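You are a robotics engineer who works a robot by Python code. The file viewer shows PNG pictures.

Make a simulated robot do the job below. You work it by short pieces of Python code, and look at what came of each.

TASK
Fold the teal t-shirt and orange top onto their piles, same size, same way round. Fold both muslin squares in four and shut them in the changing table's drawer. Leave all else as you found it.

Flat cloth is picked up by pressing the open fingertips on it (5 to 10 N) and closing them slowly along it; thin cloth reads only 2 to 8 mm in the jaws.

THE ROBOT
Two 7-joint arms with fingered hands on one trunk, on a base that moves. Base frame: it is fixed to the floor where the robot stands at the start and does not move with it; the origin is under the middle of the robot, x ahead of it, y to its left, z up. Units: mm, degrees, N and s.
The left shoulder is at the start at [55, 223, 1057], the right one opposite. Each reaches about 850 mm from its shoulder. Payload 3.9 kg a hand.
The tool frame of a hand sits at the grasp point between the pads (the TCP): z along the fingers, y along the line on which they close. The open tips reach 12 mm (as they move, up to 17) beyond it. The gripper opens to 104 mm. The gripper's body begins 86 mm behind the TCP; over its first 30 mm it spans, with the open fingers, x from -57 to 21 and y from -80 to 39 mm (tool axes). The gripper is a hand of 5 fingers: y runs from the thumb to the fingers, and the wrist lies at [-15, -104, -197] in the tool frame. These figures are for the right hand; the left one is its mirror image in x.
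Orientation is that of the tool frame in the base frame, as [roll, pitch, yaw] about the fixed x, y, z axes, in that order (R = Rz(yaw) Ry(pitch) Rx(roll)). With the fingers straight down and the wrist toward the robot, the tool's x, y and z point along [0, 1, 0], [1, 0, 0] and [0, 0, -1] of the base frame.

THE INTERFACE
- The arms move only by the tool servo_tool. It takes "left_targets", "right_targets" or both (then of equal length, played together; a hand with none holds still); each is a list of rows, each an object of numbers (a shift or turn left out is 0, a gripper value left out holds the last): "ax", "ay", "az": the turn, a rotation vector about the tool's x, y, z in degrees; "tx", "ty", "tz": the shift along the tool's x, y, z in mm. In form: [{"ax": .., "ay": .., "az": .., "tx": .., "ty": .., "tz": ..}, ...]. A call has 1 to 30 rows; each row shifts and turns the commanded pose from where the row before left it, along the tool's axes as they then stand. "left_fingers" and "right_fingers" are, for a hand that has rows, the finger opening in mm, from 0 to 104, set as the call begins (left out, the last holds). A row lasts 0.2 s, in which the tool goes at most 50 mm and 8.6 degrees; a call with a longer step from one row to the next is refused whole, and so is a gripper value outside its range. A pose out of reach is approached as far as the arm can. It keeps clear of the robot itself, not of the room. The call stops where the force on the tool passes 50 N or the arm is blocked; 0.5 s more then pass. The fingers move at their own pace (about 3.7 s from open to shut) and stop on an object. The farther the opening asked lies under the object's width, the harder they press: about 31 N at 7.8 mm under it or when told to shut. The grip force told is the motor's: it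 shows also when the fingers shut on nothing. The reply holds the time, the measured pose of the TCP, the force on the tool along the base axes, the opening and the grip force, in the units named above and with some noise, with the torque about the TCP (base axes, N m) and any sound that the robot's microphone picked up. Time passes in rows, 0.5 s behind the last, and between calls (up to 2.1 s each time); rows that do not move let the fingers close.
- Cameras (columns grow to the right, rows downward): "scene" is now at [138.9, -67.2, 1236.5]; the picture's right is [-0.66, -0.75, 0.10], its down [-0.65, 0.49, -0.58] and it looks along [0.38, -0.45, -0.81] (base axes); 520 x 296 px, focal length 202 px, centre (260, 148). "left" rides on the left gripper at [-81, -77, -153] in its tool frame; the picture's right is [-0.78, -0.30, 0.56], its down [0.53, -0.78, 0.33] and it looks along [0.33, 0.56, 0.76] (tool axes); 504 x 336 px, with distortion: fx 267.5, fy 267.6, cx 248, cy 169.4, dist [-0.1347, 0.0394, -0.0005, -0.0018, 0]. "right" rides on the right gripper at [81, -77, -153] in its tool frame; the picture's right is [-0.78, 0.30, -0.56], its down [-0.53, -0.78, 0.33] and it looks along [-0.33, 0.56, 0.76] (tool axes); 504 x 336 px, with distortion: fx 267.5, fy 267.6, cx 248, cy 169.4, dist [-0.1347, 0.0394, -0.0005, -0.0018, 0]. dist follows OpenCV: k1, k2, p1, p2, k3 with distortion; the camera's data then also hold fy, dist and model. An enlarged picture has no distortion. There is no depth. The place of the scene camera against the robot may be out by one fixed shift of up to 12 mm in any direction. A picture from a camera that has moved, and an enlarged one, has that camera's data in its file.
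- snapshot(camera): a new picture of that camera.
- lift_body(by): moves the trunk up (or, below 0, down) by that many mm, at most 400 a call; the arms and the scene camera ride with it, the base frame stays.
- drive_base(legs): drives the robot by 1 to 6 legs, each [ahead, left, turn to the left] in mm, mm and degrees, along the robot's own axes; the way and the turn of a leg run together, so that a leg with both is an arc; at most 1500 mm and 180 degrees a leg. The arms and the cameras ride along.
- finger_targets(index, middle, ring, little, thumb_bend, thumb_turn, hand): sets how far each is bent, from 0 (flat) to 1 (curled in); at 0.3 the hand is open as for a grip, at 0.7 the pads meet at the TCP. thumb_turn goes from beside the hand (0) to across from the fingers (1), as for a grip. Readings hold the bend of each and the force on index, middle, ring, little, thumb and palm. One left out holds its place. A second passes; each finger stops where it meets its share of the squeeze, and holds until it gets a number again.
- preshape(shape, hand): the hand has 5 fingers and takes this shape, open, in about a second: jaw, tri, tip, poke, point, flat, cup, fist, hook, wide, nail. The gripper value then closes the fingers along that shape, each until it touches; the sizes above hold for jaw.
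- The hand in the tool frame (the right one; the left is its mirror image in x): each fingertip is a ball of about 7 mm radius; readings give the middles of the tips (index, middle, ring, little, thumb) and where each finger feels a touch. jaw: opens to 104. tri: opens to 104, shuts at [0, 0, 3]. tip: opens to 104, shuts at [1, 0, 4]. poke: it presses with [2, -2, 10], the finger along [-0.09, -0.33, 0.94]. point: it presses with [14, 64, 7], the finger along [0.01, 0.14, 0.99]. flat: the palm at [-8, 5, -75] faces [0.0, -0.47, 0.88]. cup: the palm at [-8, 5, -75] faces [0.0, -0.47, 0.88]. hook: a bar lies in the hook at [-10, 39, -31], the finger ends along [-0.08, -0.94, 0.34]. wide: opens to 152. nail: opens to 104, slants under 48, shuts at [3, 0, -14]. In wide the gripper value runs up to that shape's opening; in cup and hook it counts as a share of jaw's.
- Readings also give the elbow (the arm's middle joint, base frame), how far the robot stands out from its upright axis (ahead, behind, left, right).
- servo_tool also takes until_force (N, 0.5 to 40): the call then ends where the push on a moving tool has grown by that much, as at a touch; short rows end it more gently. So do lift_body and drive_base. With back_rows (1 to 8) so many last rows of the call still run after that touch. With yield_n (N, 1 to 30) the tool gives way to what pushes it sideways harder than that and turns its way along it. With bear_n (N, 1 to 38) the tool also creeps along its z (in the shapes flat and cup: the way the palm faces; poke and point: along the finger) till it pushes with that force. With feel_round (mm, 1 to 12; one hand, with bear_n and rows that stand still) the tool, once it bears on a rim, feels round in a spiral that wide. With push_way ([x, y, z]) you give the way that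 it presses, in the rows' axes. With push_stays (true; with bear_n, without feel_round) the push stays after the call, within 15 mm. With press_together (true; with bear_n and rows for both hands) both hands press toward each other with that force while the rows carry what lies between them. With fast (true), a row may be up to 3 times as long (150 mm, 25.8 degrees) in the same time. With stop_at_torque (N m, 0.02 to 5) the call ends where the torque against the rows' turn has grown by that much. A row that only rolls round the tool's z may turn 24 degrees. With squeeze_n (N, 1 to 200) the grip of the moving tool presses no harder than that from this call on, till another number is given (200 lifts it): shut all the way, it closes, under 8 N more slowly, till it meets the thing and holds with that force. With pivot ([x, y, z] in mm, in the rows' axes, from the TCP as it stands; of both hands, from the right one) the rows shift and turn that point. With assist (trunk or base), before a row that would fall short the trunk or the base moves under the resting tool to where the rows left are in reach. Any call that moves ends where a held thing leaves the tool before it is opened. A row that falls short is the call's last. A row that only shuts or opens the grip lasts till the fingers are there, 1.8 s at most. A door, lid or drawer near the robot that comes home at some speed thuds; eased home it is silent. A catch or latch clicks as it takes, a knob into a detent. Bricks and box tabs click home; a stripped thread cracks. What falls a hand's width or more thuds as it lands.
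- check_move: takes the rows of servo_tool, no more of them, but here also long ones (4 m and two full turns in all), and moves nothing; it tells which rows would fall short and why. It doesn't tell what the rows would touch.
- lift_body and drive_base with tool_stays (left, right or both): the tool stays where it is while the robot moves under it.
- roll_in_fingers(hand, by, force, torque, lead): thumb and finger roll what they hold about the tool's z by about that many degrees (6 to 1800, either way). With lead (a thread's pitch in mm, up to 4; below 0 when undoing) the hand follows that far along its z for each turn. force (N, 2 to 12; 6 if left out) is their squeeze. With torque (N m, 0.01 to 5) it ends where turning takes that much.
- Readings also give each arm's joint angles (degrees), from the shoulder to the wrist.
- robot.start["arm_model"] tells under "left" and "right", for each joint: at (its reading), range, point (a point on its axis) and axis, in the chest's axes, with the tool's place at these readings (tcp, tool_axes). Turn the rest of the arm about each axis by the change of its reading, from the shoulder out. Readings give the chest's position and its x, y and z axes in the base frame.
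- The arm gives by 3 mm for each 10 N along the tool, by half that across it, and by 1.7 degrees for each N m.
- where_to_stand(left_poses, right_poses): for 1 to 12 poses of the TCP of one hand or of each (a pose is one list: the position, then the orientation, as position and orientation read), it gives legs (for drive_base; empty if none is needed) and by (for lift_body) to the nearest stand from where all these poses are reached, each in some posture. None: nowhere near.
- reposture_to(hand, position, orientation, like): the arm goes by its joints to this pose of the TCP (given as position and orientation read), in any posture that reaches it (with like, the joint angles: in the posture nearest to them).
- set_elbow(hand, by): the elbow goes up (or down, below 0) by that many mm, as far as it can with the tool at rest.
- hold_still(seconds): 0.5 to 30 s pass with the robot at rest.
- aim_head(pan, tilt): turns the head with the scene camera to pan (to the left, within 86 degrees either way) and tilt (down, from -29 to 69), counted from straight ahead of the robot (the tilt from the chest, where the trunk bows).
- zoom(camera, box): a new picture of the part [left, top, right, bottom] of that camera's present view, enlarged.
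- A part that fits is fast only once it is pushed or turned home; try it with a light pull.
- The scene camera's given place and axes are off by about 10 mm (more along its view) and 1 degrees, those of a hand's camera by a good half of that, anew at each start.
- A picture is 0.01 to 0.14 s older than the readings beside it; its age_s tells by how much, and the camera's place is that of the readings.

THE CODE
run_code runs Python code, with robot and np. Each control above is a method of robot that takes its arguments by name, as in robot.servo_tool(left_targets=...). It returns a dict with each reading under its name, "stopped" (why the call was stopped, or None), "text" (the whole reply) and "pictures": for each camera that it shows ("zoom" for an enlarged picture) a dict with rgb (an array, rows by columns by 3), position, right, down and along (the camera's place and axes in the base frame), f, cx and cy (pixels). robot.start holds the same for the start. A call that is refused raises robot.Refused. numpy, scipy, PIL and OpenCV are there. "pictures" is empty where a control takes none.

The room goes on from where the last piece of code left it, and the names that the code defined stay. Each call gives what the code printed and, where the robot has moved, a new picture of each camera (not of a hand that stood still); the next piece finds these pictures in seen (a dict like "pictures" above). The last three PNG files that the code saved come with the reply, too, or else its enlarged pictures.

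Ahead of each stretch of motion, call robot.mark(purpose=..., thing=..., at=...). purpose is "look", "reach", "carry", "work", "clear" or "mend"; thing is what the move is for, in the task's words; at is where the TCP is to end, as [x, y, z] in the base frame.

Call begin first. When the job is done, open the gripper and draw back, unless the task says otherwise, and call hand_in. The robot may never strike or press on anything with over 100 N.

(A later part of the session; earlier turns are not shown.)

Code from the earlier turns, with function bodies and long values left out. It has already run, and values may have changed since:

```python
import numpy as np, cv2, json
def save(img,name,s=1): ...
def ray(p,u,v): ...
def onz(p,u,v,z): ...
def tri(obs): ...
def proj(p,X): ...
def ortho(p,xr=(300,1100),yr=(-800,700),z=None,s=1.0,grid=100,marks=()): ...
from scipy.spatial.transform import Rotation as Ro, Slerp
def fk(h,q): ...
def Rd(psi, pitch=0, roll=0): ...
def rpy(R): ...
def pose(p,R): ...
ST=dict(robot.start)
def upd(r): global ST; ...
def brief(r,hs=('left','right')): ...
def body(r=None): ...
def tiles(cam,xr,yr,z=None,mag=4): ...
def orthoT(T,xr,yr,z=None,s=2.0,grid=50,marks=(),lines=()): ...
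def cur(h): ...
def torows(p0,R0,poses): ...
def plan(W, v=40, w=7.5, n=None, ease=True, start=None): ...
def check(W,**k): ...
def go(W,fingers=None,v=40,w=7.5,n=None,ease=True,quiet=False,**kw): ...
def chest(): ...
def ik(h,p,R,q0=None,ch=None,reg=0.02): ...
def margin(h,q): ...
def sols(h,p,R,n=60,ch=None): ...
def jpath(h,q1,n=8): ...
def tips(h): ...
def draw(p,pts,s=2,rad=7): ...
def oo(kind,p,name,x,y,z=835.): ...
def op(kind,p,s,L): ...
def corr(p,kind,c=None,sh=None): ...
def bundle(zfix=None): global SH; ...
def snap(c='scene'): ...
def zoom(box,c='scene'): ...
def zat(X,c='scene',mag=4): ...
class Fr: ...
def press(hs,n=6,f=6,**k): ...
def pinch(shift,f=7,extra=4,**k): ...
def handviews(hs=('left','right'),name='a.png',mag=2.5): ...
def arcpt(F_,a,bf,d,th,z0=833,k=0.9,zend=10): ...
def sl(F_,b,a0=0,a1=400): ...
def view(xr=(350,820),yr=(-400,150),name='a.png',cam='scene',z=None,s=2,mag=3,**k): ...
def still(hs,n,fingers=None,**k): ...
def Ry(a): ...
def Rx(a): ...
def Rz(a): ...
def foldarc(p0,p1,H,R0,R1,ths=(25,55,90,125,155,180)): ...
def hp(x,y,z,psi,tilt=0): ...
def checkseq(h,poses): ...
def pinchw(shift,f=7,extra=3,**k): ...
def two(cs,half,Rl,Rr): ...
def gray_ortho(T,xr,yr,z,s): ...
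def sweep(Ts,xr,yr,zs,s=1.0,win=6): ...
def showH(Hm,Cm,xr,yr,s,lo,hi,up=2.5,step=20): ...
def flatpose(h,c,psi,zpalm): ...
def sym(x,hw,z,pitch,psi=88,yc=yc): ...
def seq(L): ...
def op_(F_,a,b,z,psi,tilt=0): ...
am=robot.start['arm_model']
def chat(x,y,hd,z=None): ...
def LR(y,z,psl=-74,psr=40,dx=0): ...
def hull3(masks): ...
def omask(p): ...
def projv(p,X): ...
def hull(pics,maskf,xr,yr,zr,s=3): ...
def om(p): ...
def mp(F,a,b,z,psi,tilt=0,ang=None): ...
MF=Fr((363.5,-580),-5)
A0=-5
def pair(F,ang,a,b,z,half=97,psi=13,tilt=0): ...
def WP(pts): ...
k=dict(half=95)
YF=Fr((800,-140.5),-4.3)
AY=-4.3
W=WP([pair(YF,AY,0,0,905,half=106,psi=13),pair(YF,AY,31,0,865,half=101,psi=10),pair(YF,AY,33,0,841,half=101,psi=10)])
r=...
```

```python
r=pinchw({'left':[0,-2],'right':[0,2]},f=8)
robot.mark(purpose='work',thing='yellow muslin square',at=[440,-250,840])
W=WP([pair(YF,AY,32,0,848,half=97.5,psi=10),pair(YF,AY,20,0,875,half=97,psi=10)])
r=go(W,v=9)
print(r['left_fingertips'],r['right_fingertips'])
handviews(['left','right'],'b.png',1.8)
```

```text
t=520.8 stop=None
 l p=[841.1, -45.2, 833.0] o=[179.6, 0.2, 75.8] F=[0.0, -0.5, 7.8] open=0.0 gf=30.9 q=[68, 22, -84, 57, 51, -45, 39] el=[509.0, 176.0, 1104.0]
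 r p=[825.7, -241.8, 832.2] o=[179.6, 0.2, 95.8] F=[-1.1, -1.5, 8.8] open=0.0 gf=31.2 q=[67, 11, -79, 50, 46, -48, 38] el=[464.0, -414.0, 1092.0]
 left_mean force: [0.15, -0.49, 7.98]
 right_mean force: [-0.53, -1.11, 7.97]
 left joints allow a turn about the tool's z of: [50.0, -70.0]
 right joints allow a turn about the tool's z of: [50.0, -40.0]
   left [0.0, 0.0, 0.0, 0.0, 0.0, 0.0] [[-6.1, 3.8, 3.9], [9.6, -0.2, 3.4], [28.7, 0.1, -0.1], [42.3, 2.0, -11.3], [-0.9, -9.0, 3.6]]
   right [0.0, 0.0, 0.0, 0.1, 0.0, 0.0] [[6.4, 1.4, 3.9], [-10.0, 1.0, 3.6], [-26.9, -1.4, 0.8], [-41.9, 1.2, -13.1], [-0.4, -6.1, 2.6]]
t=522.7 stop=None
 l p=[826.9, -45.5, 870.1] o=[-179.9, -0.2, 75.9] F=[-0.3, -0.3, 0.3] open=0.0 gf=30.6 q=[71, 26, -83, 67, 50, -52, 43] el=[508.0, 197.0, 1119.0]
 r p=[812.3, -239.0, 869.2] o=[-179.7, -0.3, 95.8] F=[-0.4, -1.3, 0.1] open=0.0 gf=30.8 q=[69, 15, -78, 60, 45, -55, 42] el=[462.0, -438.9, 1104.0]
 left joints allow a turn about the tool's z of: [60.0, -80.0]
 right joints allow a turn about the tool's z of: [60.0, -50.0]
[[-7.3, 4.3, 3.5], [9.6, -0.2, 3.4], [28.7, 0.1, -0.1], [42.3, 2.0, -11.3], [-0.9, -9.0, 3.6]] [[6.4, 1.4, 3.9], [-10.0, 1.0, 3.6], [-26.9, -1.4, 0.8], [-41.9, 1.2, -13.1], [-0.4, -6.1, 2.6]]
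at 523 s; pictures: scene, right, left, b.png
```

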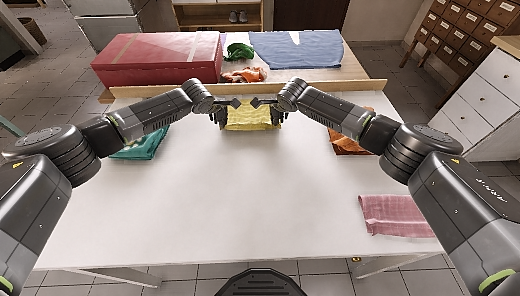

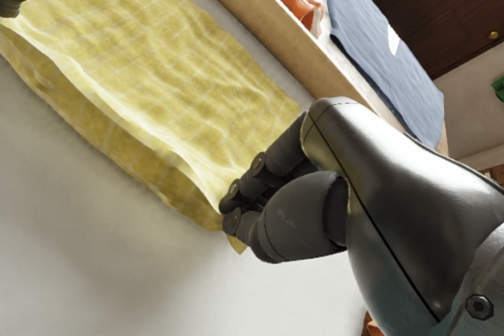

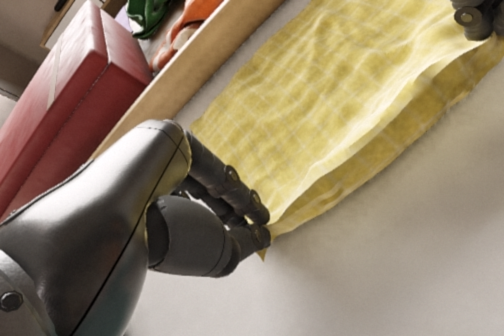

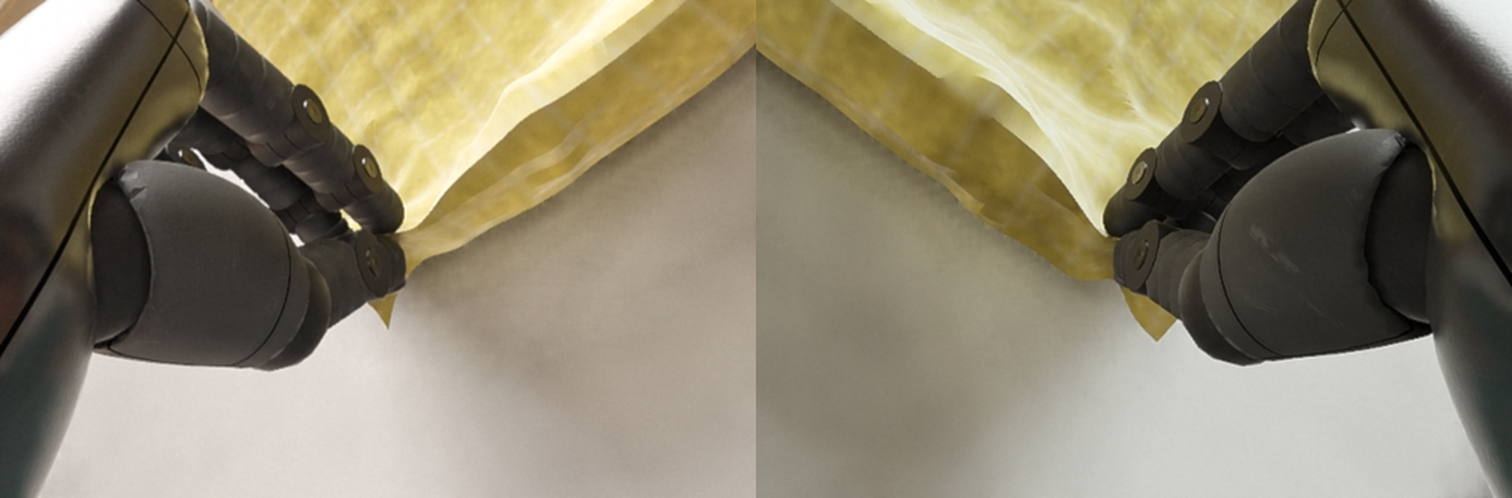

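```python
k=dict(half=97,psi=11)
W=WP([pair(YF,AY,-40,-5,950,**k),pair(YF,AY,-130,-15,1030,**k),pair(YF,AY,-195,-25,1068,**k)])
r=check(W,v=28); print(r['text'][:100])
if 'every row' in r['text']:
    r=go(W,v=28)
    pl,_=cur('left'); pr,_=cur('right'); mid=(pl+pr)/2; print(mid)
    d=np.array([418,-258])-mid[:2]; hd=np.radians(ST['robot x, y, heading'][2])
    leg=[d[0]*np.cos(hd)+d[1]*np.sin(hd),-d[0]*np.sin(hd)+d[1]*np.cos(hd),0]; print(leg)
    r=robot.drive_base(legs=[[round(float(v)) for v in leg]]); upd(r); brief(r); body(r)
    pS=zat([410,-258,940],'scene',2.5); save(pS['rgb'],'a.png',2)
```

```text
13 rows: every row is in reach
left fingertips at the last pose, as now bent (base frame): [[613.0, -61.0, 1065.0], [614.0, -43.0, 1065.0], [619.0, -26.0, 1069.0], [624.0, -13.0, 1081.0], [602.0, -51.0, 1065.0]]
right fingertips at the last pose, as now bent (base frame): [[598.0, -240.0, 1064.0], [598.0, -256.0, 1064.0], [598.0, -273.0, 1068.0], [602.0, -288.0, 1081.0], [591.0, -248.0, 1065.0]]
every row is in reach
left fingertips at the last pose, as now bent (base frame): [[613.0, -61.0, 10
t=526.0 stop=None
 l p=[612.3, -53.5, 1068.7] o=[-179.5, -0.1, 74.5] F=[-0.3, -0.2, 0.0] open=0.0 gf=31.0 q=[86, 42, -75, 125, 59, -89, 69] el=[484.0, 283.0, 1206.0]
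 r p=[596.6, -246.1, 1068.1] o=[-179.8, -0.3, 96.2] F=[-0.4, -1.3, 0.1] open=0.0 gf=31.0 q=[81, 38, -69, 124, 56, -93, 67] el=[419.0, -554.0, 1181.0]
 left joints allow a turn about the tool's z of: [220.0, -140.0]
 right joints allow a turn about the tool's z of: [140.0, -220.0]
[ 604.45 -149.8  1068.4 ]
[np.float64(-175.6583724147974), np.float64(-124.9599083729832), 0]
t=528.1 stop=None
 l p=[423.5, -162.6, 1069.8] o=[-179.6, -0.2, 74.4] F=[-0.1, -0.7, 0.1] open=0.0 gf=31.2 q=[86, 43, -75, 125, 59, -89, 69] el=[298.0, 175.0, 1206.0]
 r p=[408.4, -355.9, 1068.9] o=[-180.0, 0.0, 96.1] F=[-0.2, -1.1, 0.0] open=0.0 gf=30.8 q=[81, 38, -69, 124, 56, -93, 67] el=[232.0, -662.0, 1181.0]
{'trunk travel left (down, up)': [-336.0, 56.0], 'robot x, y, heading': [-9.3, -227.6, -5.4], 'stands out': [470.0, 340.0, 500.0, 480.0], 'chest position': [-35.1, -226.8, 1221.3], 'chest axes': [[0.9955, -0.094, -0.0129], [0.094, 0.9956, 0.0006], [0.0128, -0.0018, 0.9999]], 'head pan, tilt': [-0.1, 50.0]}
at 528 s; pictures: scene, right, left, a.png
```

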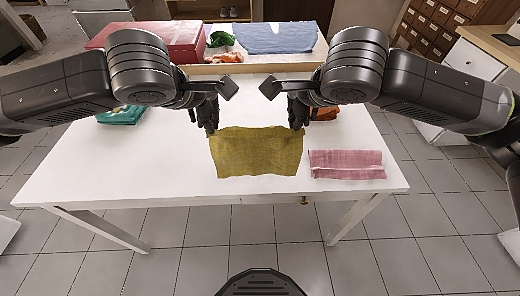

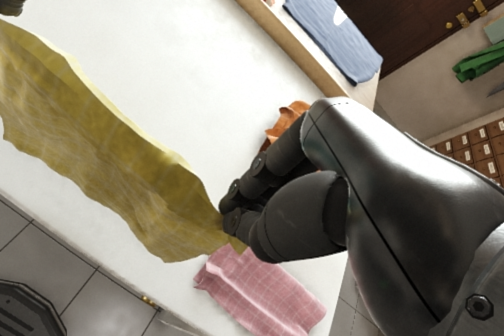

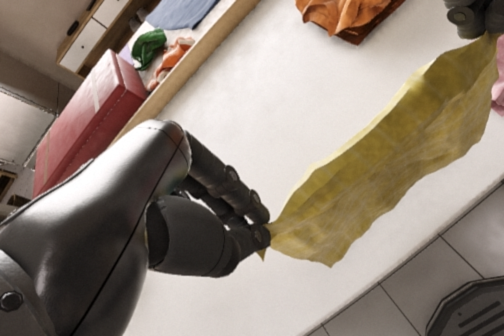

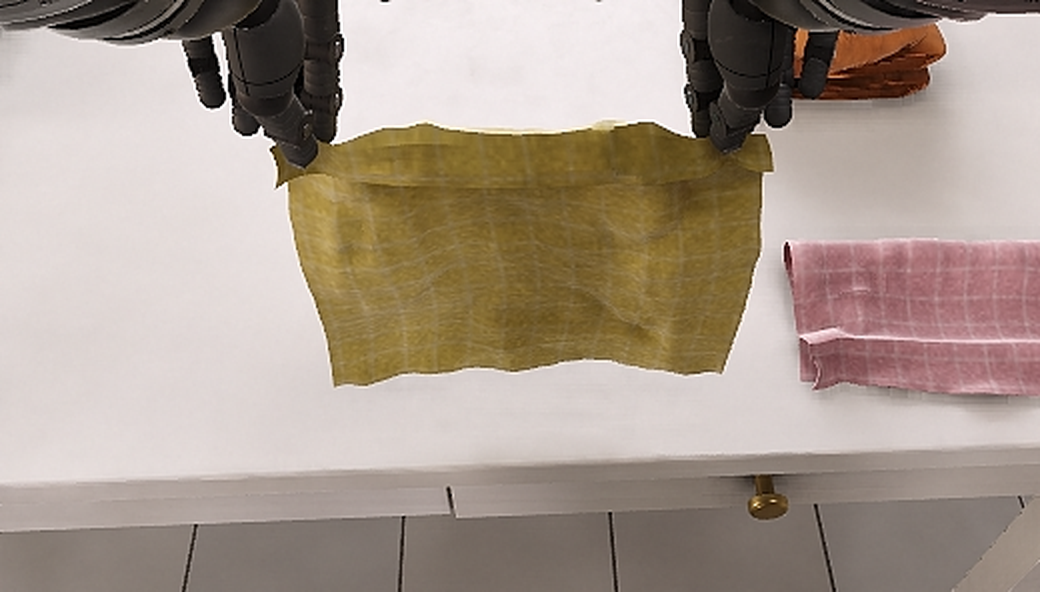

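```python
pR=snap('right'); pL=snap('left')
print('R corner',tri([(pS,361,186.5),(pR,163,262)]))
print('L corner',tri([(pS,167.5,193),(pL,330,268)]))
print('tail L',tri([(pS,138,94),(pL,263,263)]))
print('tail R',tri([(pS,386,85),(pR,239,254)]))
pK=zat([340,-419,740],'scene',6); save(pK['rgb'],'a.png',2)
pK2=zat([340,-419,740],'right',5); save(pK2['rgb'],'b.png',2)
pD=zat([360,-400,740],'scene',2.2); save(pD['rgb'],'c.png',2)
```

```text
R corner (array([ 402.9, -382.3,  846.9]), [1.0, 1.0])
L corner (array([ 417.2, -137.8,  849.4]), [1.2, 1.2])
tail L (array([ 405.5, -146.2, 1050.5]), [0.8, 0.8])
tail R (array([ 395.3, -379.8, 1046. ]), [0.8, 0.8])
at 530 s; pictures: a.png, b.png, c.png
```

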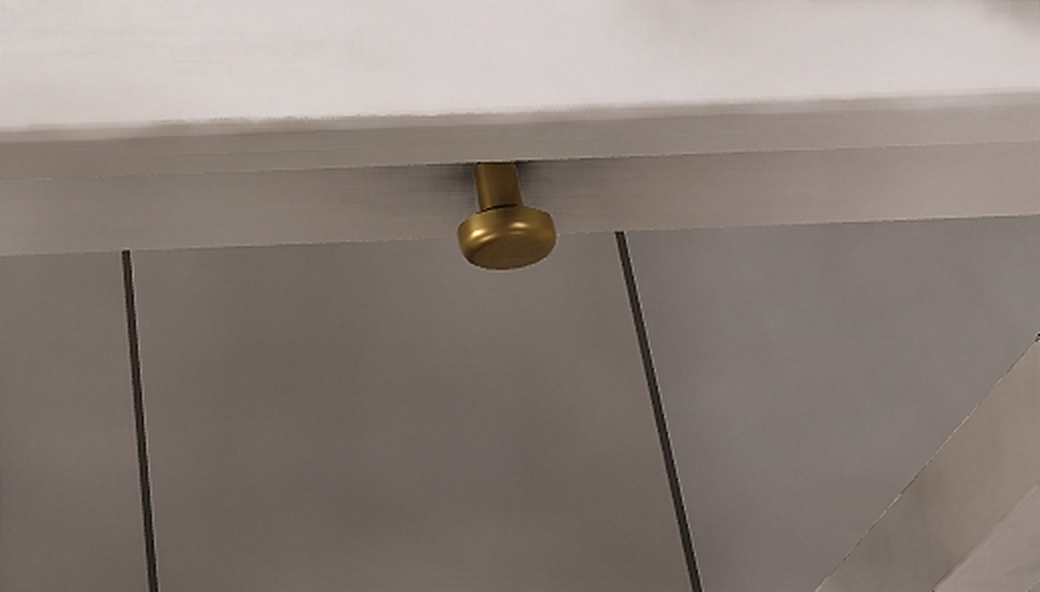

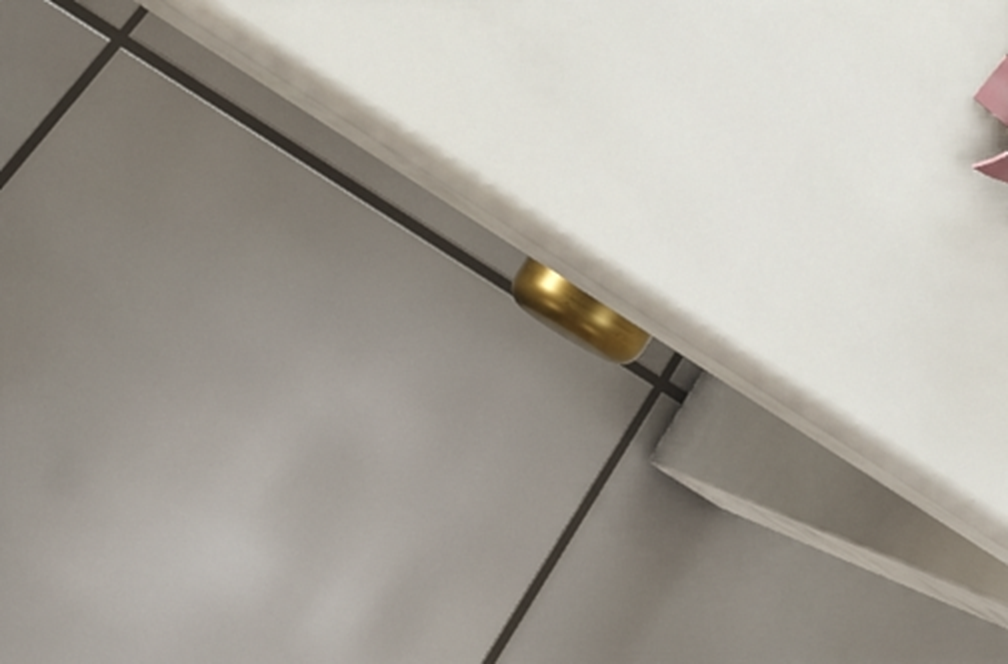

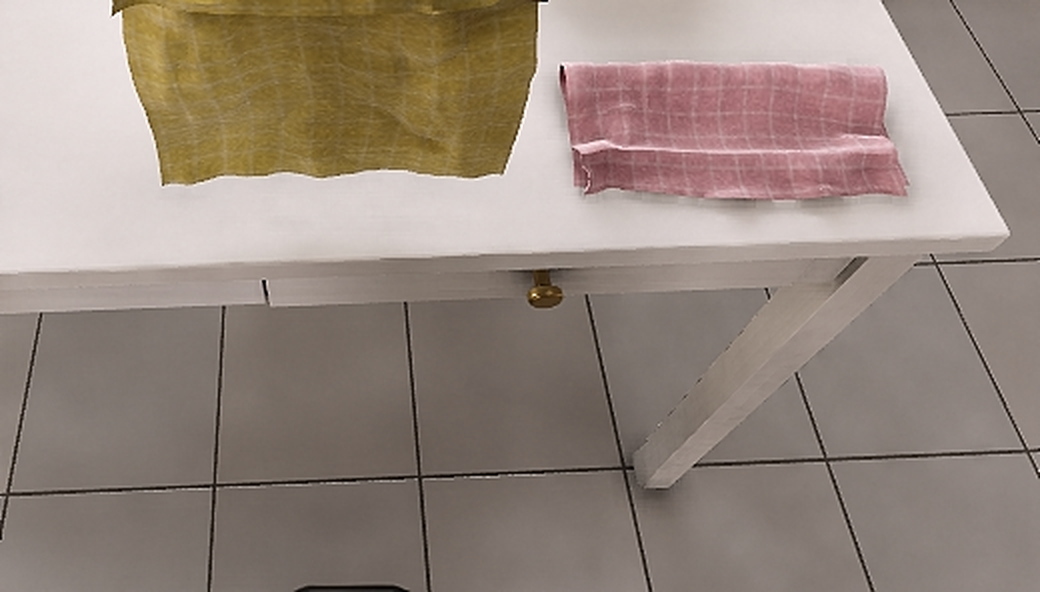

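```python
YF=Fr((416,-259.2),-4.5); AY=-4.5
k=dict(half=97,psi=11)
W=WP([pair(YF,AY,0,0,1057,**k),pair(YF,AY,8,0,1043,**k),pair(YF,AY,31,0,1021,**k),pair(YF,AY,71,0,984,**k),pair(YF,AY,111,0,948,**k),pair(YF,AY,132,0,928,**k)])
r=check(W,v=15); print(r['text'][:100])
if 'every row' in r['text']:
    r=go(W,v=15)
    view((330,620),(-440,-80),name='a.png',cam='scene',z=825,s=2.5,mag=4)
```

```text
16 rows: every row is in reach
left fingertips at the last pose, as now bent (base frame): [[558.0, -180.0, 923.0], [559.0, -163.0, 923.0], [564.0, -145.0, 927.0], [570.0, -132.0, 939.0], [547.0, -171.0, 923.0]]
right fingertips at the last pose, as now bent (base frame): [[543.0, -359.0, 923.0], [543.0, -375.0, 923.0], [543.0, -392.0, 927.0], [547.0, -407.0, 940.0], [535.0, -367.0, 924.0]]
every row is in reach
left fingertips at the last pose, as now bent (base frame): [[558.0, -180.0, 9
t=533.3 stop=None
 l p=[556.3, -172.5, 927.2] o=[-180.0, -0.2, 74.4] F=[-0.4, -0.4, 0.3] open=0.0 gf=30.8 q=[73, 34, -83, 94, 45, -66, 56] el=[310.0, 134.0, 1139.0]
 r p=[541.3, -365.5, 927.2] o=[-179.8, 0.0, 96.7] F=[-0.4, -0.9, 0.0] open=0.0 gf=31.4 q=[70, 30, -77, 92, 44, -68, 52] el=[243.0, -625.0, 1120.0]
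 left joints allow a turn about the tool's z of: [120.0, -130.0]
 right joints allow a turn about the tool's z of: [120.0, -110.0]
at 533 s; pictures: scene, right, left, a.png
```

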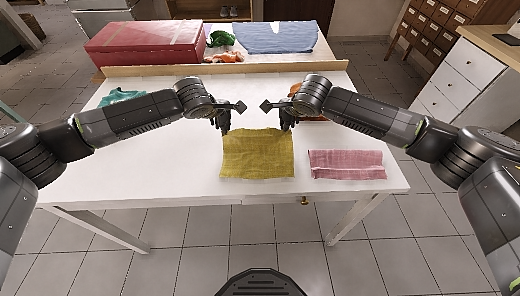

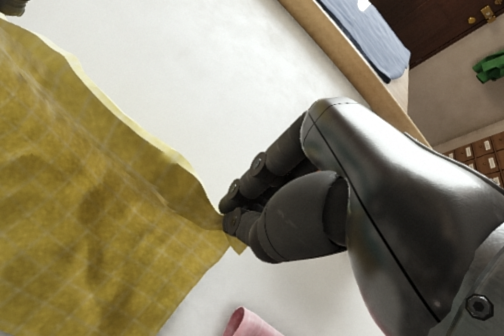

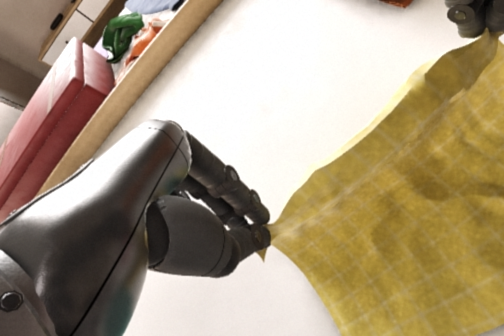

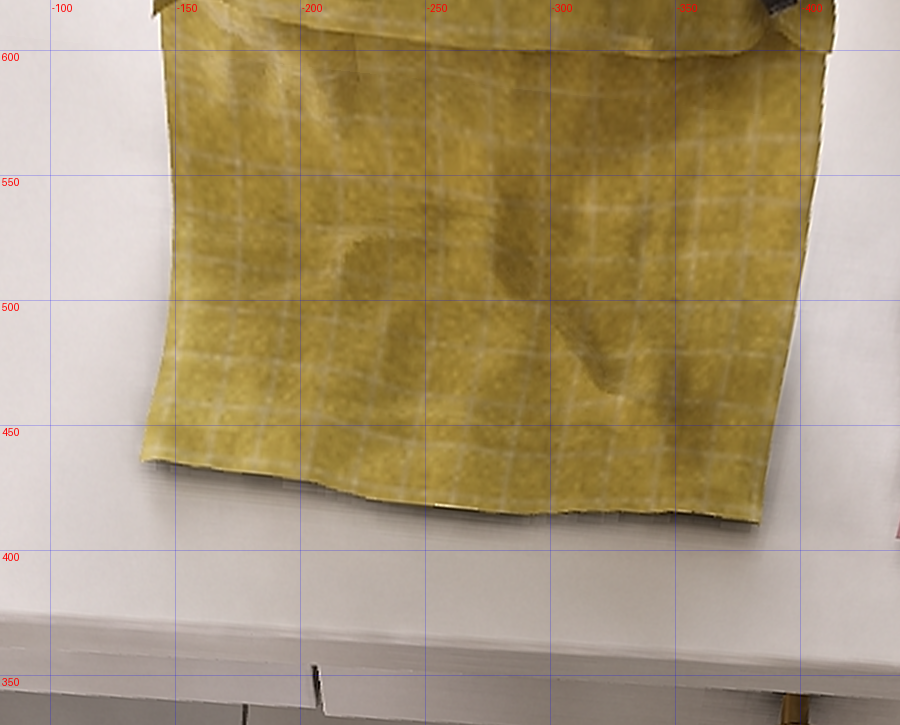

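```python
W=WP([pair(YF,AY,108,0,919,tilt=-4,**k),pair(YF,AY,75,0,900,tilt=-10,**k),pair(YF,AY,43,0,879,tilt=-16,**k),pair(YF,AY,24,0,863,tilt=-18,**k),pair(YF,AY,26,0,850,tilt=-14,**k),pair(YF,AY,33,0,840,tilt=-4,**k)])
r=check(W,v=12); print(r['text'][:100])
if 'every row' in r['text']:
    r=go(W,v=12)
    handviews(['left','right'],'b.png',1.3)
    view((330,620),(-440,-80),name='a.png',cam='scene',z=828,s=2.5,mag=4)
```

```text
16 rows: every row is in reach
left fingertips at the last pose, as now bent (base frame): [[458.0, -173.0, 836.0], [459.0, -156.0, 836.0], [464.0, -138.0, 840.0], [470.0, -125.0, 852.0], [447.0, -164.0, 837.0]]
right fingertips at the last pose, as now bent (base frame): [[443.0, -352.0, 835.0], [443.0, -368.0, 836.0], [443.0, -385.0, 840.0], [448.0, -399.0, 853.0], [435.0, -360.0, 837.0]]
every row is in reach
left fingertips at the last pose, as now bent (base frame): [[458.0, -173.0, 8
t=537.2 stop=None
 l p=[456.7, -165.5, 840.6] o=[-176.0, 0.1, 74.6] F=[-0.7, -0.2, 0.6] open=0.0 gf=30.4 q=[63, 39, -89, 107, 34, -67, 69] el=[281.0, 158.0, 1099.0]
 r p=[441.8, -358.0, 840.4] o=[-176.3, 0.0, 96.4] F=[-0.3, -0.7, 0.2] open=0.0 gf=30.7 q=[59, 35, -83, 106, 32, -69, 65] el=[205.0, -646.0, 1078.0]
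 left joints allow a turn about the tool's z of: [200.0, -130.0]
 right joints allow a turn about the tool's z of: [130.0, -200.0]
at 537 s; pictures: scene, right, left, b.png, a.png
```

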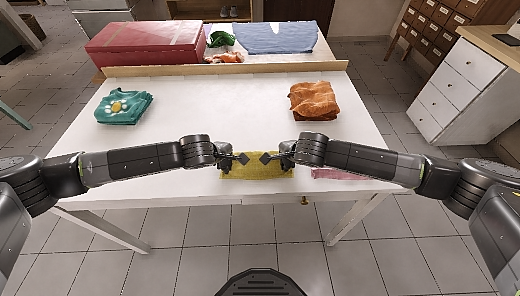

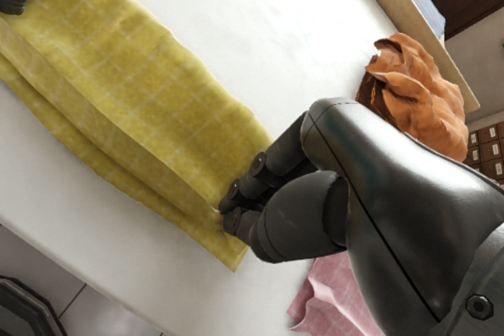

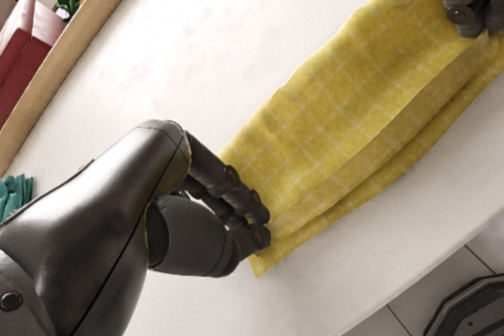

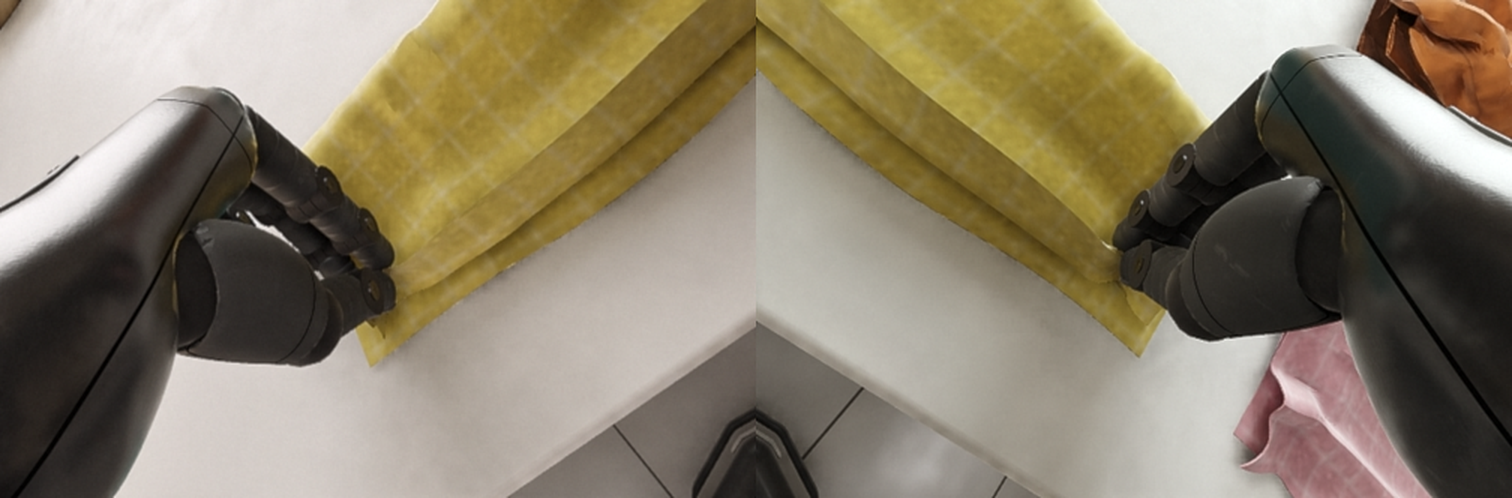

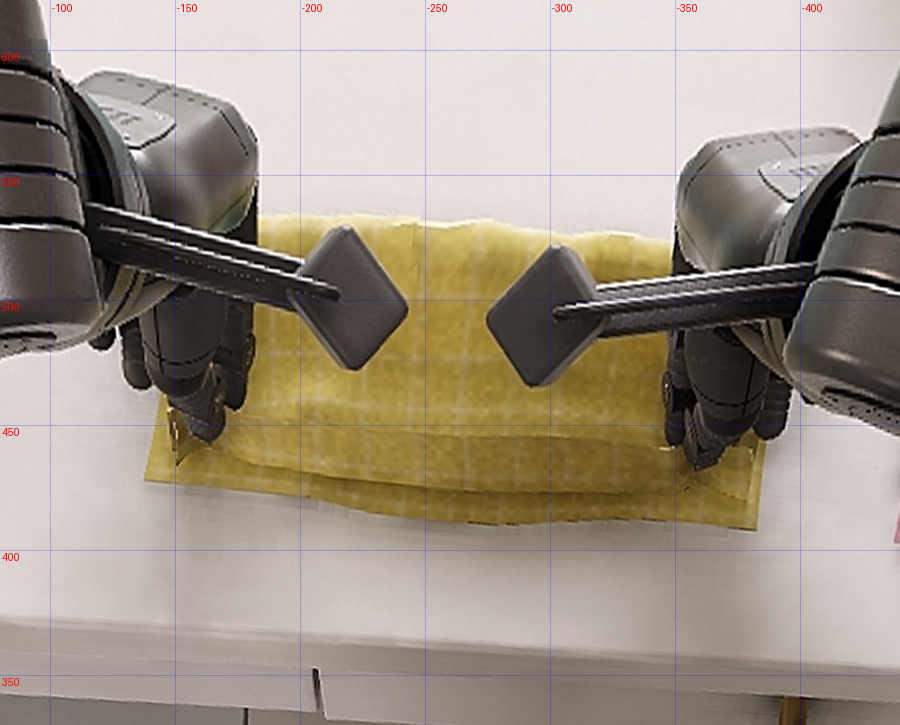

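```python
robot.mark(purpose='clear',thing='yellow muslin square',at=[430,-260,910])
r=go(WP([pair(YF,AY,34,0,836,**k)]),n=1,quiet=True)
r=go(WP([pair(YF,AY,36,0,835,**k)]),{'left':38,'right':38},n=8,quiet=True)
W=WP([pair(YF,AY,36,0,862,**k),pair(YF,AY,25,0,905,half=112,psi=20)])
r=go(W,v=25,quiet=True)
handviews(['left','right'],'b.png',1.3)
view((330,620),(-440,-80),name='a.png',cam='scene',z=828,s=2.5,mag=4)
pK=zat([340,-419,740],'scene',6); 
pK2=zat([340,-419,740],'right',4); save(pK2['rgb'],'c.png',2)
```

```text
at 542 s; pictures: scene, right, left, b.png, a.png, c.png
```

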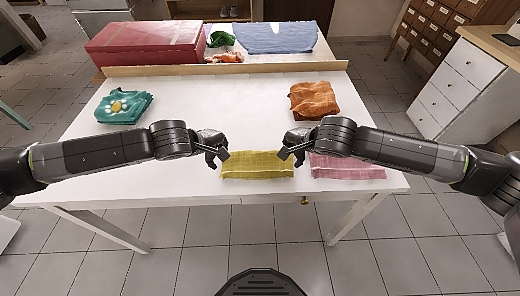

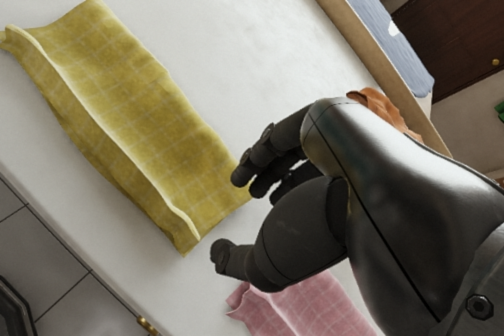

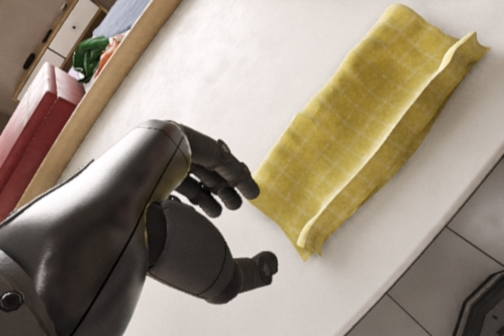

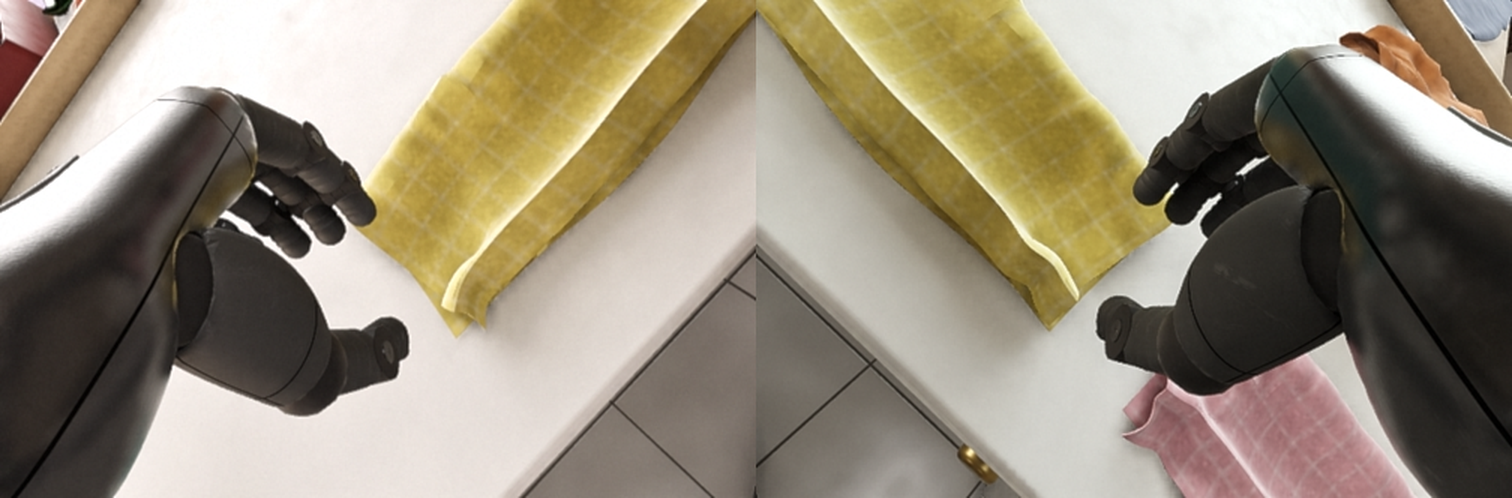

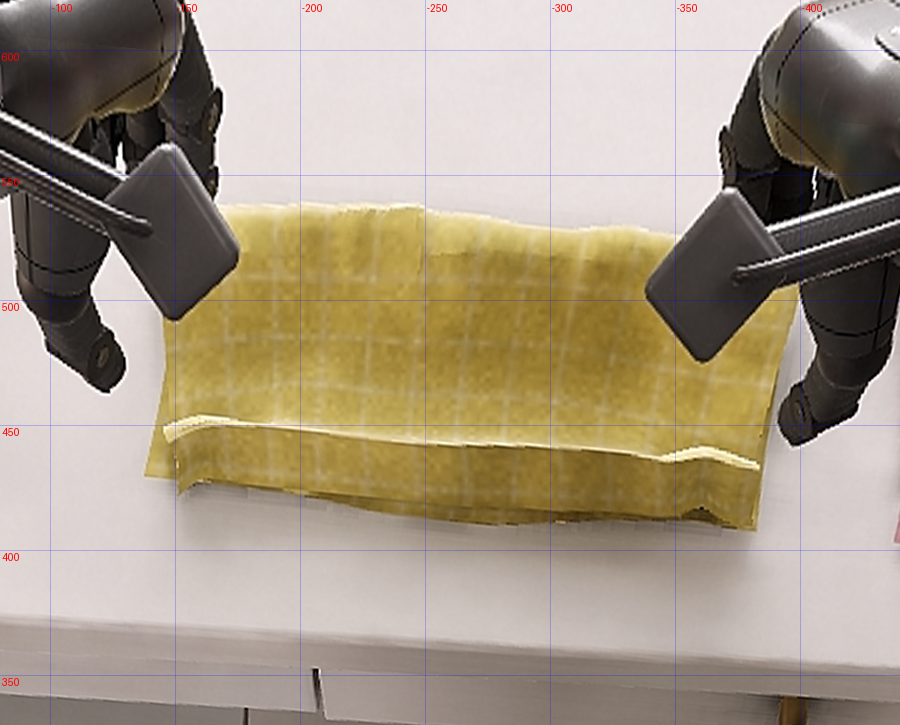

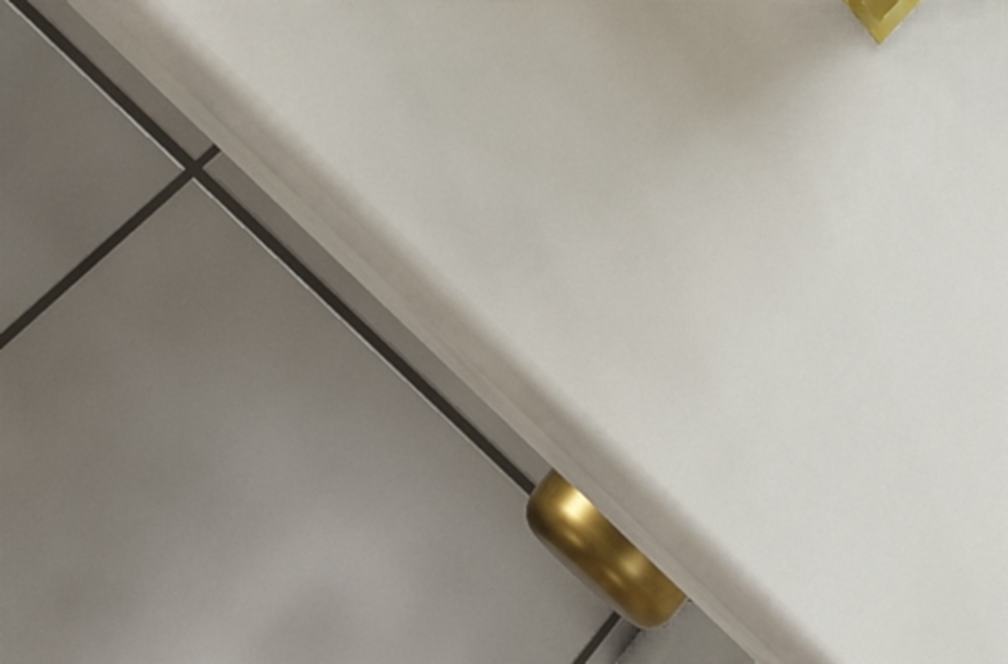

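```python
save(pK['rgb'],'a.png',2)
print('head',tri([(pK,253.5,118.5),(pK2,303,275)]))
print('left end',tri([(pK,229,118),(pK2,268,249)]))
print('right end',tri([(pK,278,116),(pK2,335,306)]))
pD=zat([360,-400,740],'scene',2.2)
def onplane(p,u,v,P0,n):
    d=np.array(p['along'])+np.array(p['right'])*(u-p['cx'])/p['f']+np.array(p['down'])*(v-p['cy'])/p['f']
    o=np.array(p['position']); t=((np.array(P0)-o)@n)/(d@n); return o+t*d
nT=np.array([np.cos(np.radians(-2.8)),np.sin(np.radians(-2.8)),0])
for xf in (374,380,386):
    print(xf,[np.round(onplane(pD,u,v,[xf,-419,740],nT)) for u,v in [(134,153),(418,141),(133,140),(270,136)]])
print([np.round(onz(pD,u,v,822)) for u,v in [(0,137),(250,127),(503,117)]])
print(pD['position'])
```

```text
head (array([ 357.7, -419.8,  739.7]), [0.2, 0.2])
left end (array([ 356.8, -404.6,  746.1]), [0.5, 0.5])
right end (array([ 356.9, -433.2,  741.7]), [0.2, 0.2])
374 [array([ 385., -201.,  709.]), array([ 362., -673.,  703.]), array([ 385., -203.,  759.]), array([ 374., -418.,  750.])]
380 [array([ 391., -200.,  695.]), array([ 367., -682.,  688.]), array([ 391., -202.,  746.]), array([ 380., -421.,  736.])]
386 [array([ 397., -199.,  681.]), array([ 373., -691.,  674.]), array([ 397., -201.,  733.]), array([ 386., -425.,  723.])]
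[array([378., -21., 822.]), array([ 358., -374.,  822.]), array([ 337., -737.,  822.])]
[  84.37100818 -245.72597264 1402.82860091]
at 542 s; pictures: a.png
```

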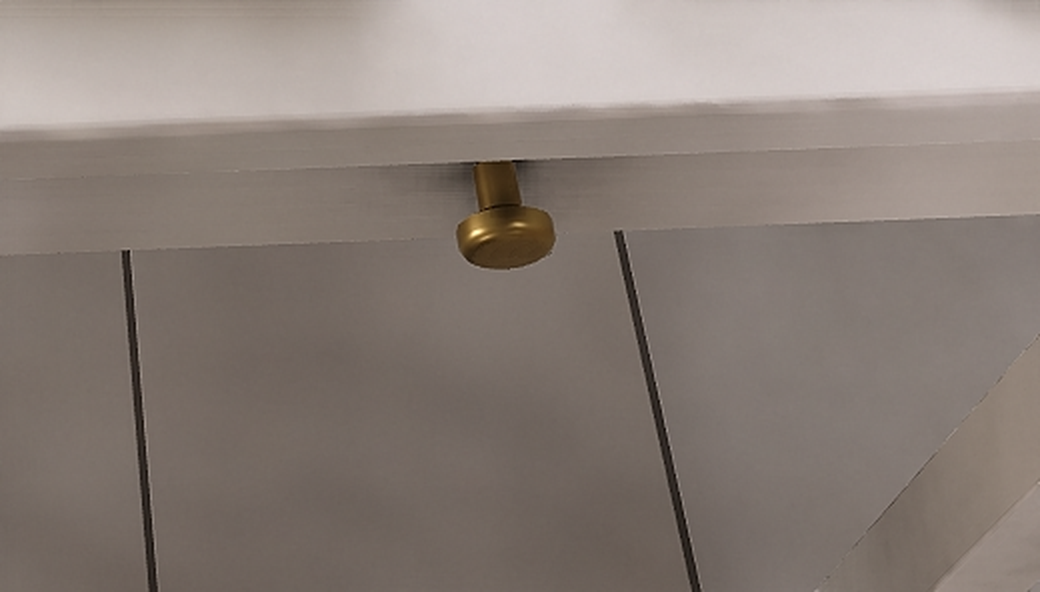

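```python
c,C=chest(); hd0=ST['robot x, y, heading'][2]
def chat(x,y,hd,dz=0):
    R=Rz(hd); return (np.array([x,y,0])+R@np.array([-26,0,0])+[0,0,1220+dz], Rz(hd-hd0)@C)
HD=-3.3; U=np.array([np.cos(np.radians(HD)),np.sin(np.radians(HD)),0]); V=np.array([-U[1],U[0],0]); Z=np.array([0,0,1.])
KN=np.array([357.5,-419.8,740.])
def Rk(roll,down=0,yaw=0):
    # z along U tilted down / yawed; roll 0: fingers on top; +90: fingers to the left; -90: fingers to the right
    z=U; y=Z*np.cos(np.radians(roll))+V*np.sin(np.radians(roll)); R=np.c_[np.cross(y,z),y,z]
    return Rz(yaw)@Ro.from_rotvec(V*np.radians(down)).as_matrix()@R
rng={h:np.array(am[h]['range']) for h in ('left','right')}
def path_ik(h,poses,ch,q=None,n=6):
    out=[]
    for p,R in poses:
        q,e,el=ik(h,p,R,q0=q,ch=ch); out.append((q,e,el))
    return out
p0,R0=cur('right')
for (bx,by,dz) in [(-200,-330,0),(-200,-330,-150),(-130,-200,0),(-130,-200,-150)]:
  ch=chat(bx,by,HD,dz)
  for name,R in [('top15',Rk(0,15)),('top25',Rk(0,25)),('thumbdown',Rk(90,15)),('td45',Rk(45,15)),('hs',Rk(-90,15)),('hs45',Rk(-45,15))]:
    ps=np.array([bx+420,by-150,905+dz]); sl_=Slerp([0,1],Ro.from_matrix([R0,R]))
    poses=[(ps+(KN-60*U-ps)*t,sl_(t).as_matrix()) for t in np.linspace(0,1,7)]+[(KN-d*U,R) for d in (0,120,240)]
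    o=path_ik('right',poses,ch)
    print((bx,by,dz),name,'err',round(max(x[1] for x in o),1),np.round(o[-3][0]),np.round(o[-1][0]),np.round(o[-1][2]))
```

```text
(-200, -330, 0) top15 err 7.8 [ 33. -10. -95.   7. -82. -79. 163.] [  16.   14. -100.   63.  -91. -104.  131.] [-123. -618.  908.]
(-200, -330, 0) top25 err 0.0 [ 35.   4. -92.  38. -76. -73. 144.] [ 16.  19. -99.  76. -85. -97. 124.] [-125. -646.  915.]
(-200, -330, 0) thumbdown err 0.0 [  53.   23. -111.   65.  -79.  -37.   74.] [  36.   36. -116.  100.  -74.  -60.   42.] [ -57. -738.  992.]
(-200, -330, 0) td45 err 0.0 [  41.   12. -105.   42.  -89.  -66.  120.] [  25.   27. -110.   80.  -94.  -83.   91.] [ -92. -693.  944.]
(-200, -330, 0) hs err 41.8 [ 15. -20. -17.  53. -90. -58. 172.] [-17.  -7. -43.  86. -90. -78. 172.] [-278. -494.  907.]
(-200, -330, 0) hs45 err 24.3 [ 27. -10. -56.  29. -90. -76. 172.] [  -1.    2.  -65.   59. -101.  -97.  167.] [-203. -544.  892.]
(-200, -330, -150) top15 err 0.0 [ 41.  19. -88.  75. -76. -78. 123.] [ 21.  28. -99. 104. -94. -99. 103.] [-106. -694.  790.]
(-200, -330, -150) top25 err 0.0 [ 42.  22. -86.  84. -64. -73. 114.] [ 22.  30. -98. 113. -84. -96.  98.] [-105. -704.  796.]
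(-200, -330, -150) thumbdown err 0.0 [  61.   38. -100.   96.  -46.  -29.   36.] [  44.   47. -111.  131.  -57.  -59.   18.] [ -56. -789.  895.]
(-200, -330, -150) td45 err 0.0 [ 50.  31. -96.  86. -76. -55.  92.] [  31.   41. -106.  117.  -88.  -76.   68.] [ -87. -760.  843.]
(-200, -330, -150) hs err 0.0 [ 32.  -1. -60.  72. -52. -94. 172.] [   6.    7.  -74.  105.  -74. -115.  166.] [-164. -577.  745.]
(-200, -330, -150) hs45 err 0.0 [ 35.   7. -76.  69. -66. -91. 149.] [  15.   16.  -89.  100.  -86. -114.  136.] [-125. -627.  760.]
(-130, -200, 0) top15 err 0.0 [ 27.  21. -88.  47. -89. -85. 154.] [   7.   33.  -95.   73.  -99. -107.  138.] [-112. -585.  936.]
(-130, -200, 0) top25 err 0.0 [ 27.  29. -87.  63. -83. -75. 144.] [  6.  39. -94.  85. -94. -99. 133.] [-116. -611.  953.]
(-130, -200, 0) thumbdown err 0.0 [  48.   44. -108.   77.  -97.  -41.   84.] [  27.   57. -114.  103.  -97.  -60.   57.] [ -65. -689. 1042.]
(-130, -200, 0) td45 err 0.0 [  35.   34. -100.   59. -100.  -70.  122.] [  15.   45. -106.   84. -107.  -88.  101.] [ -86. -644.  983.]
(-130, -200, 0) hs err 47.2 [ -0. -10. -11.  75. -90. -49. 172.] [-35.   0. -25. 105. -90. -61. 172.] [-307. -405.  945.]
(-130, -200, 0) hs45 err 9.3 [ 14.  12. -55.  55. -90. -77. 172.] [  -5.   25.  -73.   76.  -92. -105.  172.] [-164. -540.  916.]
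(-130, -200, -150) top15 err 0.0 [ 31.  42. -84.  92. -83. -78. 129.] [   9.   51.  -95.  113. -104. -101.  116.] [-113. -665.  851.]
(-130, -200, -150) top25 err 0.0 [ 32.  46. -82. 101. -71. -71. 121.] [  9.  54. -95. 122. -96. -96. 113.] [-117. -678.  866.]
(-130, -200, -150) thumbdown err 0.0 [ 52.  61. -93. 107. -75. -23.  58.] [  30.   77. -108.  134.  -90.  -49.   43.] [-109. -739.  989.]
(-130, -200, -150) td45 err 0.0 [ 41.  54. -92.  98. -91. -55. 104.] [  19.   65. -104.  121. -107.  -78.   86.] [-102. -713.  922.]
(-130, -200, -150) hs err 0.0 [ 21.  23. -57. 100. -49. -95. 170.] [ -12.   30.  -66.  125.  -78. -108.  172.] [-193. -568.  783.]
(-130, -200, -150) hs45 err 0.0 [ 25.  31. -72.  93. -68. -90. 150.] [   2.   39.  -85.  115.  -92. -113.  145.] [-134. -615.  805.]
at 542 s; pictures: none, as the robot has not moved
```

```python
def rows_of(h,poses):
    p,R=cur(h); out=[]
    for q,Q in poses:
        t=R.T@(np.array(q)-p); a=np.degrees(Ro.from_matrix(R.T@Q).as_rotvec())
        out.append(dict(tx=float(t[0]),ty=float(t[1]),tz=float(t[2]),ax=float(a[0]),ay=float(a[1]),az=float(a[2]))); p,R=np.array(q,float),Q
    return out
def emu(stand,W,show=400):
    cx,cy,_=ST['chest position']; hd=ST['robot x, y, heading'][2]
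    b=np.array([cx,cy,0])+Rz(hd)@np.array([26,0,0])
    T=Rz(hd-stand[2]); dz=stand[3] if len(stand)>3 else 0
    W2={h:[(b+T@(np.array(p)-[stand[0],stand[1],dz]),T@R) for p,R in W[h]] for h in W}
    r=robot.check_move(**{h+'_targets':rows_of(h,W2[h]) for h in W2})
    t=r['text']; t='\n'.join(l for l in t.split('\n') if 'fingertips' not in l); return t[:show]
RK=Rk(92,12)
for st in [(-70,-300,HD),(-70,-340,HD),(-70,-380,HD),(-120,-340,HD),(-160,-360,HD)]:
    print(st,emu(st,{'right':[(np.array([300,-440,830]),Rk(60,45)),(KN-60*U,RK),(KN+4*U,RK)]+[(KN-d*U,RK) for d in (60,120,180,210,240,270)]}))
```

```text
(-70, -300, -3.3) every row is in reach
(-70, -340, -3.3) every row is in reach
(-70, -380, -3.3) right hand would fall short: row 9 (row 9: the arm would meet the robot's body; short by 6.0 mm and 0.0 degrees; the last pose is in reach with the trunk moved by 50.0 mm; with assist the robot looks for a place from which the rows are in reach)
(-120, -340, -3.3) every row is in reach
(-160, -360, -3.3) every row is in reach
at 542 s; pictures: scene
```

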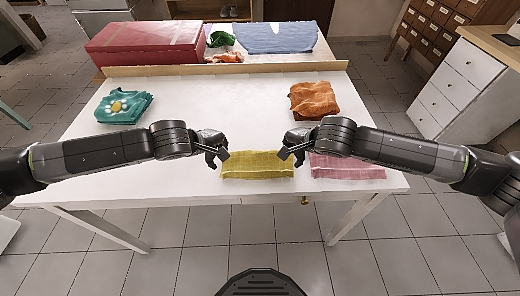

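```python
st=(-70,-340,HD)
for z in (790,740,690):
    print(z,emu(st,{'right':[(np.array([-70,-340,0])+d*U+[0,0,z],Rd(HD+90)) for d in (300,220,190,160,130,110,90,70)]},260))
def nf(c,z,ang=HD,half=43.5,psl=-90,psr=85,rl=0,rr=0,tl=0,tr=0):
    u=np.array([np.cos(np.radians(ang)),np.sin(np.radians(ang)),0]); v=np.array([-u[1],u[0],0]); c=np.array([c[0],c[1],z],float)
    rot=lambda d: Ro.from_rotvec(v*np.radians(-d)).as_matrix()   # d>0: fingers point away from the robot
    return (c-half*u,rot(rl)@Rd(ang+psl,tl)),(c+half*u,rot(rr)@Rd(ang+psr,tr))
for st in [(-70,-340,HD),(-70,-340,HD,-80)]:
  for name,c,ang in (('pink',(457,-482),-6),('yellow',(468,-355),-4.5)):
    for kw in (dict(),dict(rl=8),dict(rl=8,psr=90),dict(rl=12,psr=75,rr=4)):
        print(st,name,kw,emu(st,WP([nf(c,900,ang,half=70,**kw),nf(c,900,ang,**kw),nf(c,833,ang,**kw),nf(c,1070,ang,**kw),nf((237,c[1]),1070,HD,**kw),nf((237,c[1]),900,HD,**kw),nf((237,c[1]-100 if name=='pink' else c[1]+100),800,HD,**kw),nf((237,c[1]),712,HD,**kw)]),220))
```

```text
790 every row is in reach
740 every row is in reach
690 every row is in reach
(-70, -340, -3.3) pink {} every row is in reach
(-70, -340, -3.3) pink {'rl': 8} every row is in reach
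(-70, -340, -3.3) pink {'rl': 8, 'psr': 90} every row is in reach
(-70, -340, -3.3) pink {'rl': 12, 'psr': 75, 'rr': 4} every row is in reach
(-70, -340, -3.3) yellow {} every row is in reach
(-70, -340, -3.3) yellow {'rl': 8} every row is in reach
(-70, -340, -3.3) yellow {'rl': 8, 'psr': 90} every row is in reach
(-70, -340, -3.3) yellow {'rl': 12, 'psr': 75, 'rr': 4} every row is in reach
(-70, -340, -3.3, -80) pink {} every row is in reach
(-70, -340, -3.3, -80) pink {'rl': 8} every row is in reach
(-70, -340, -3.3, -80) pink {'rl': 8, 'psr': 90} every row is in reach
(-70, -340, -3.3, -80) pink {'rl': 12, 'psr': 75, 'rr': 4} every row is in reach
(-70, -340, -3.3, -80) yellow {} every row is in reach
(-70, -340, -3.3, -80) yellow {'rl': 8} every row is in reach
(-70, -340, -3.3, -80) yellow {'rl': 8, 'psr': 90} every row is in reach
(-70, -340, -3.3, -80) yellow {'rl': 12, 'psr': 75, 'rr': 4} every row is in reach
at 542 s; pictures: scene
```

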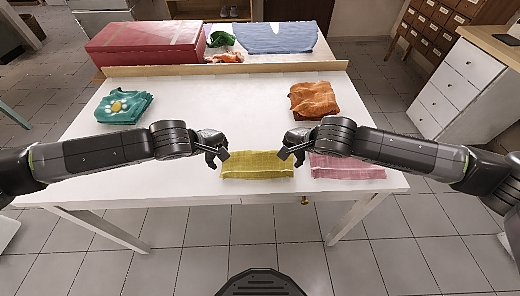

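```python
for half in (43,40,35,30,20):
  for kw in (dict(),dict(rl=8),dict(rl=8,psr=90)):
    print(half,kw,emu((-70,-340,HD),WP([nf((457,-482),900,-6,half=70,**kw),nf((457,-482),900,-6,half=half,**kw)]),200))
print(emu(st,{'right':[(np.array([-70,-340,0])+d*U+[0,0,740],Rd(HD+90)) for d in (300,100,70,50,30,10,-10,-30)]},260))
```

```text
43 {} every row is in reach
43 {'rl': 8} every row is in reach
43 {'rl': 8, 'psr': 90} every row is in reach
40 {} every row is in reach
40 {'rl': 8} every row is in reach
40 {'rl': 8, 'psr': 90} every row is in reach
35 {} every row is in reach
35 {'rl': 8} every row is in reach
35 {'rl': 8, 'psr': 90} every row is in reach
30 {} every row is in reach
30 {'rl': 8} every row is in reach
30 {'rl': 8, 'psr': 90} every row is in reach
20 {} every row is in reach
20 {'rl': 8} every row is in reach
20 {'rl': 8, 'psr': 90} every row is in reach
right hand would fall short: row 3, 4, 5, 6, 7, 8 (row 3: the arm would meet the robot's body; short by 9.0 mm and 0.0 degrees; no clear posture reaches the last pose from here; it does with the base 100.0 mm ahead and 0.0 to the left and the trunk moved by -3
at 542 s; pictures: scene
```

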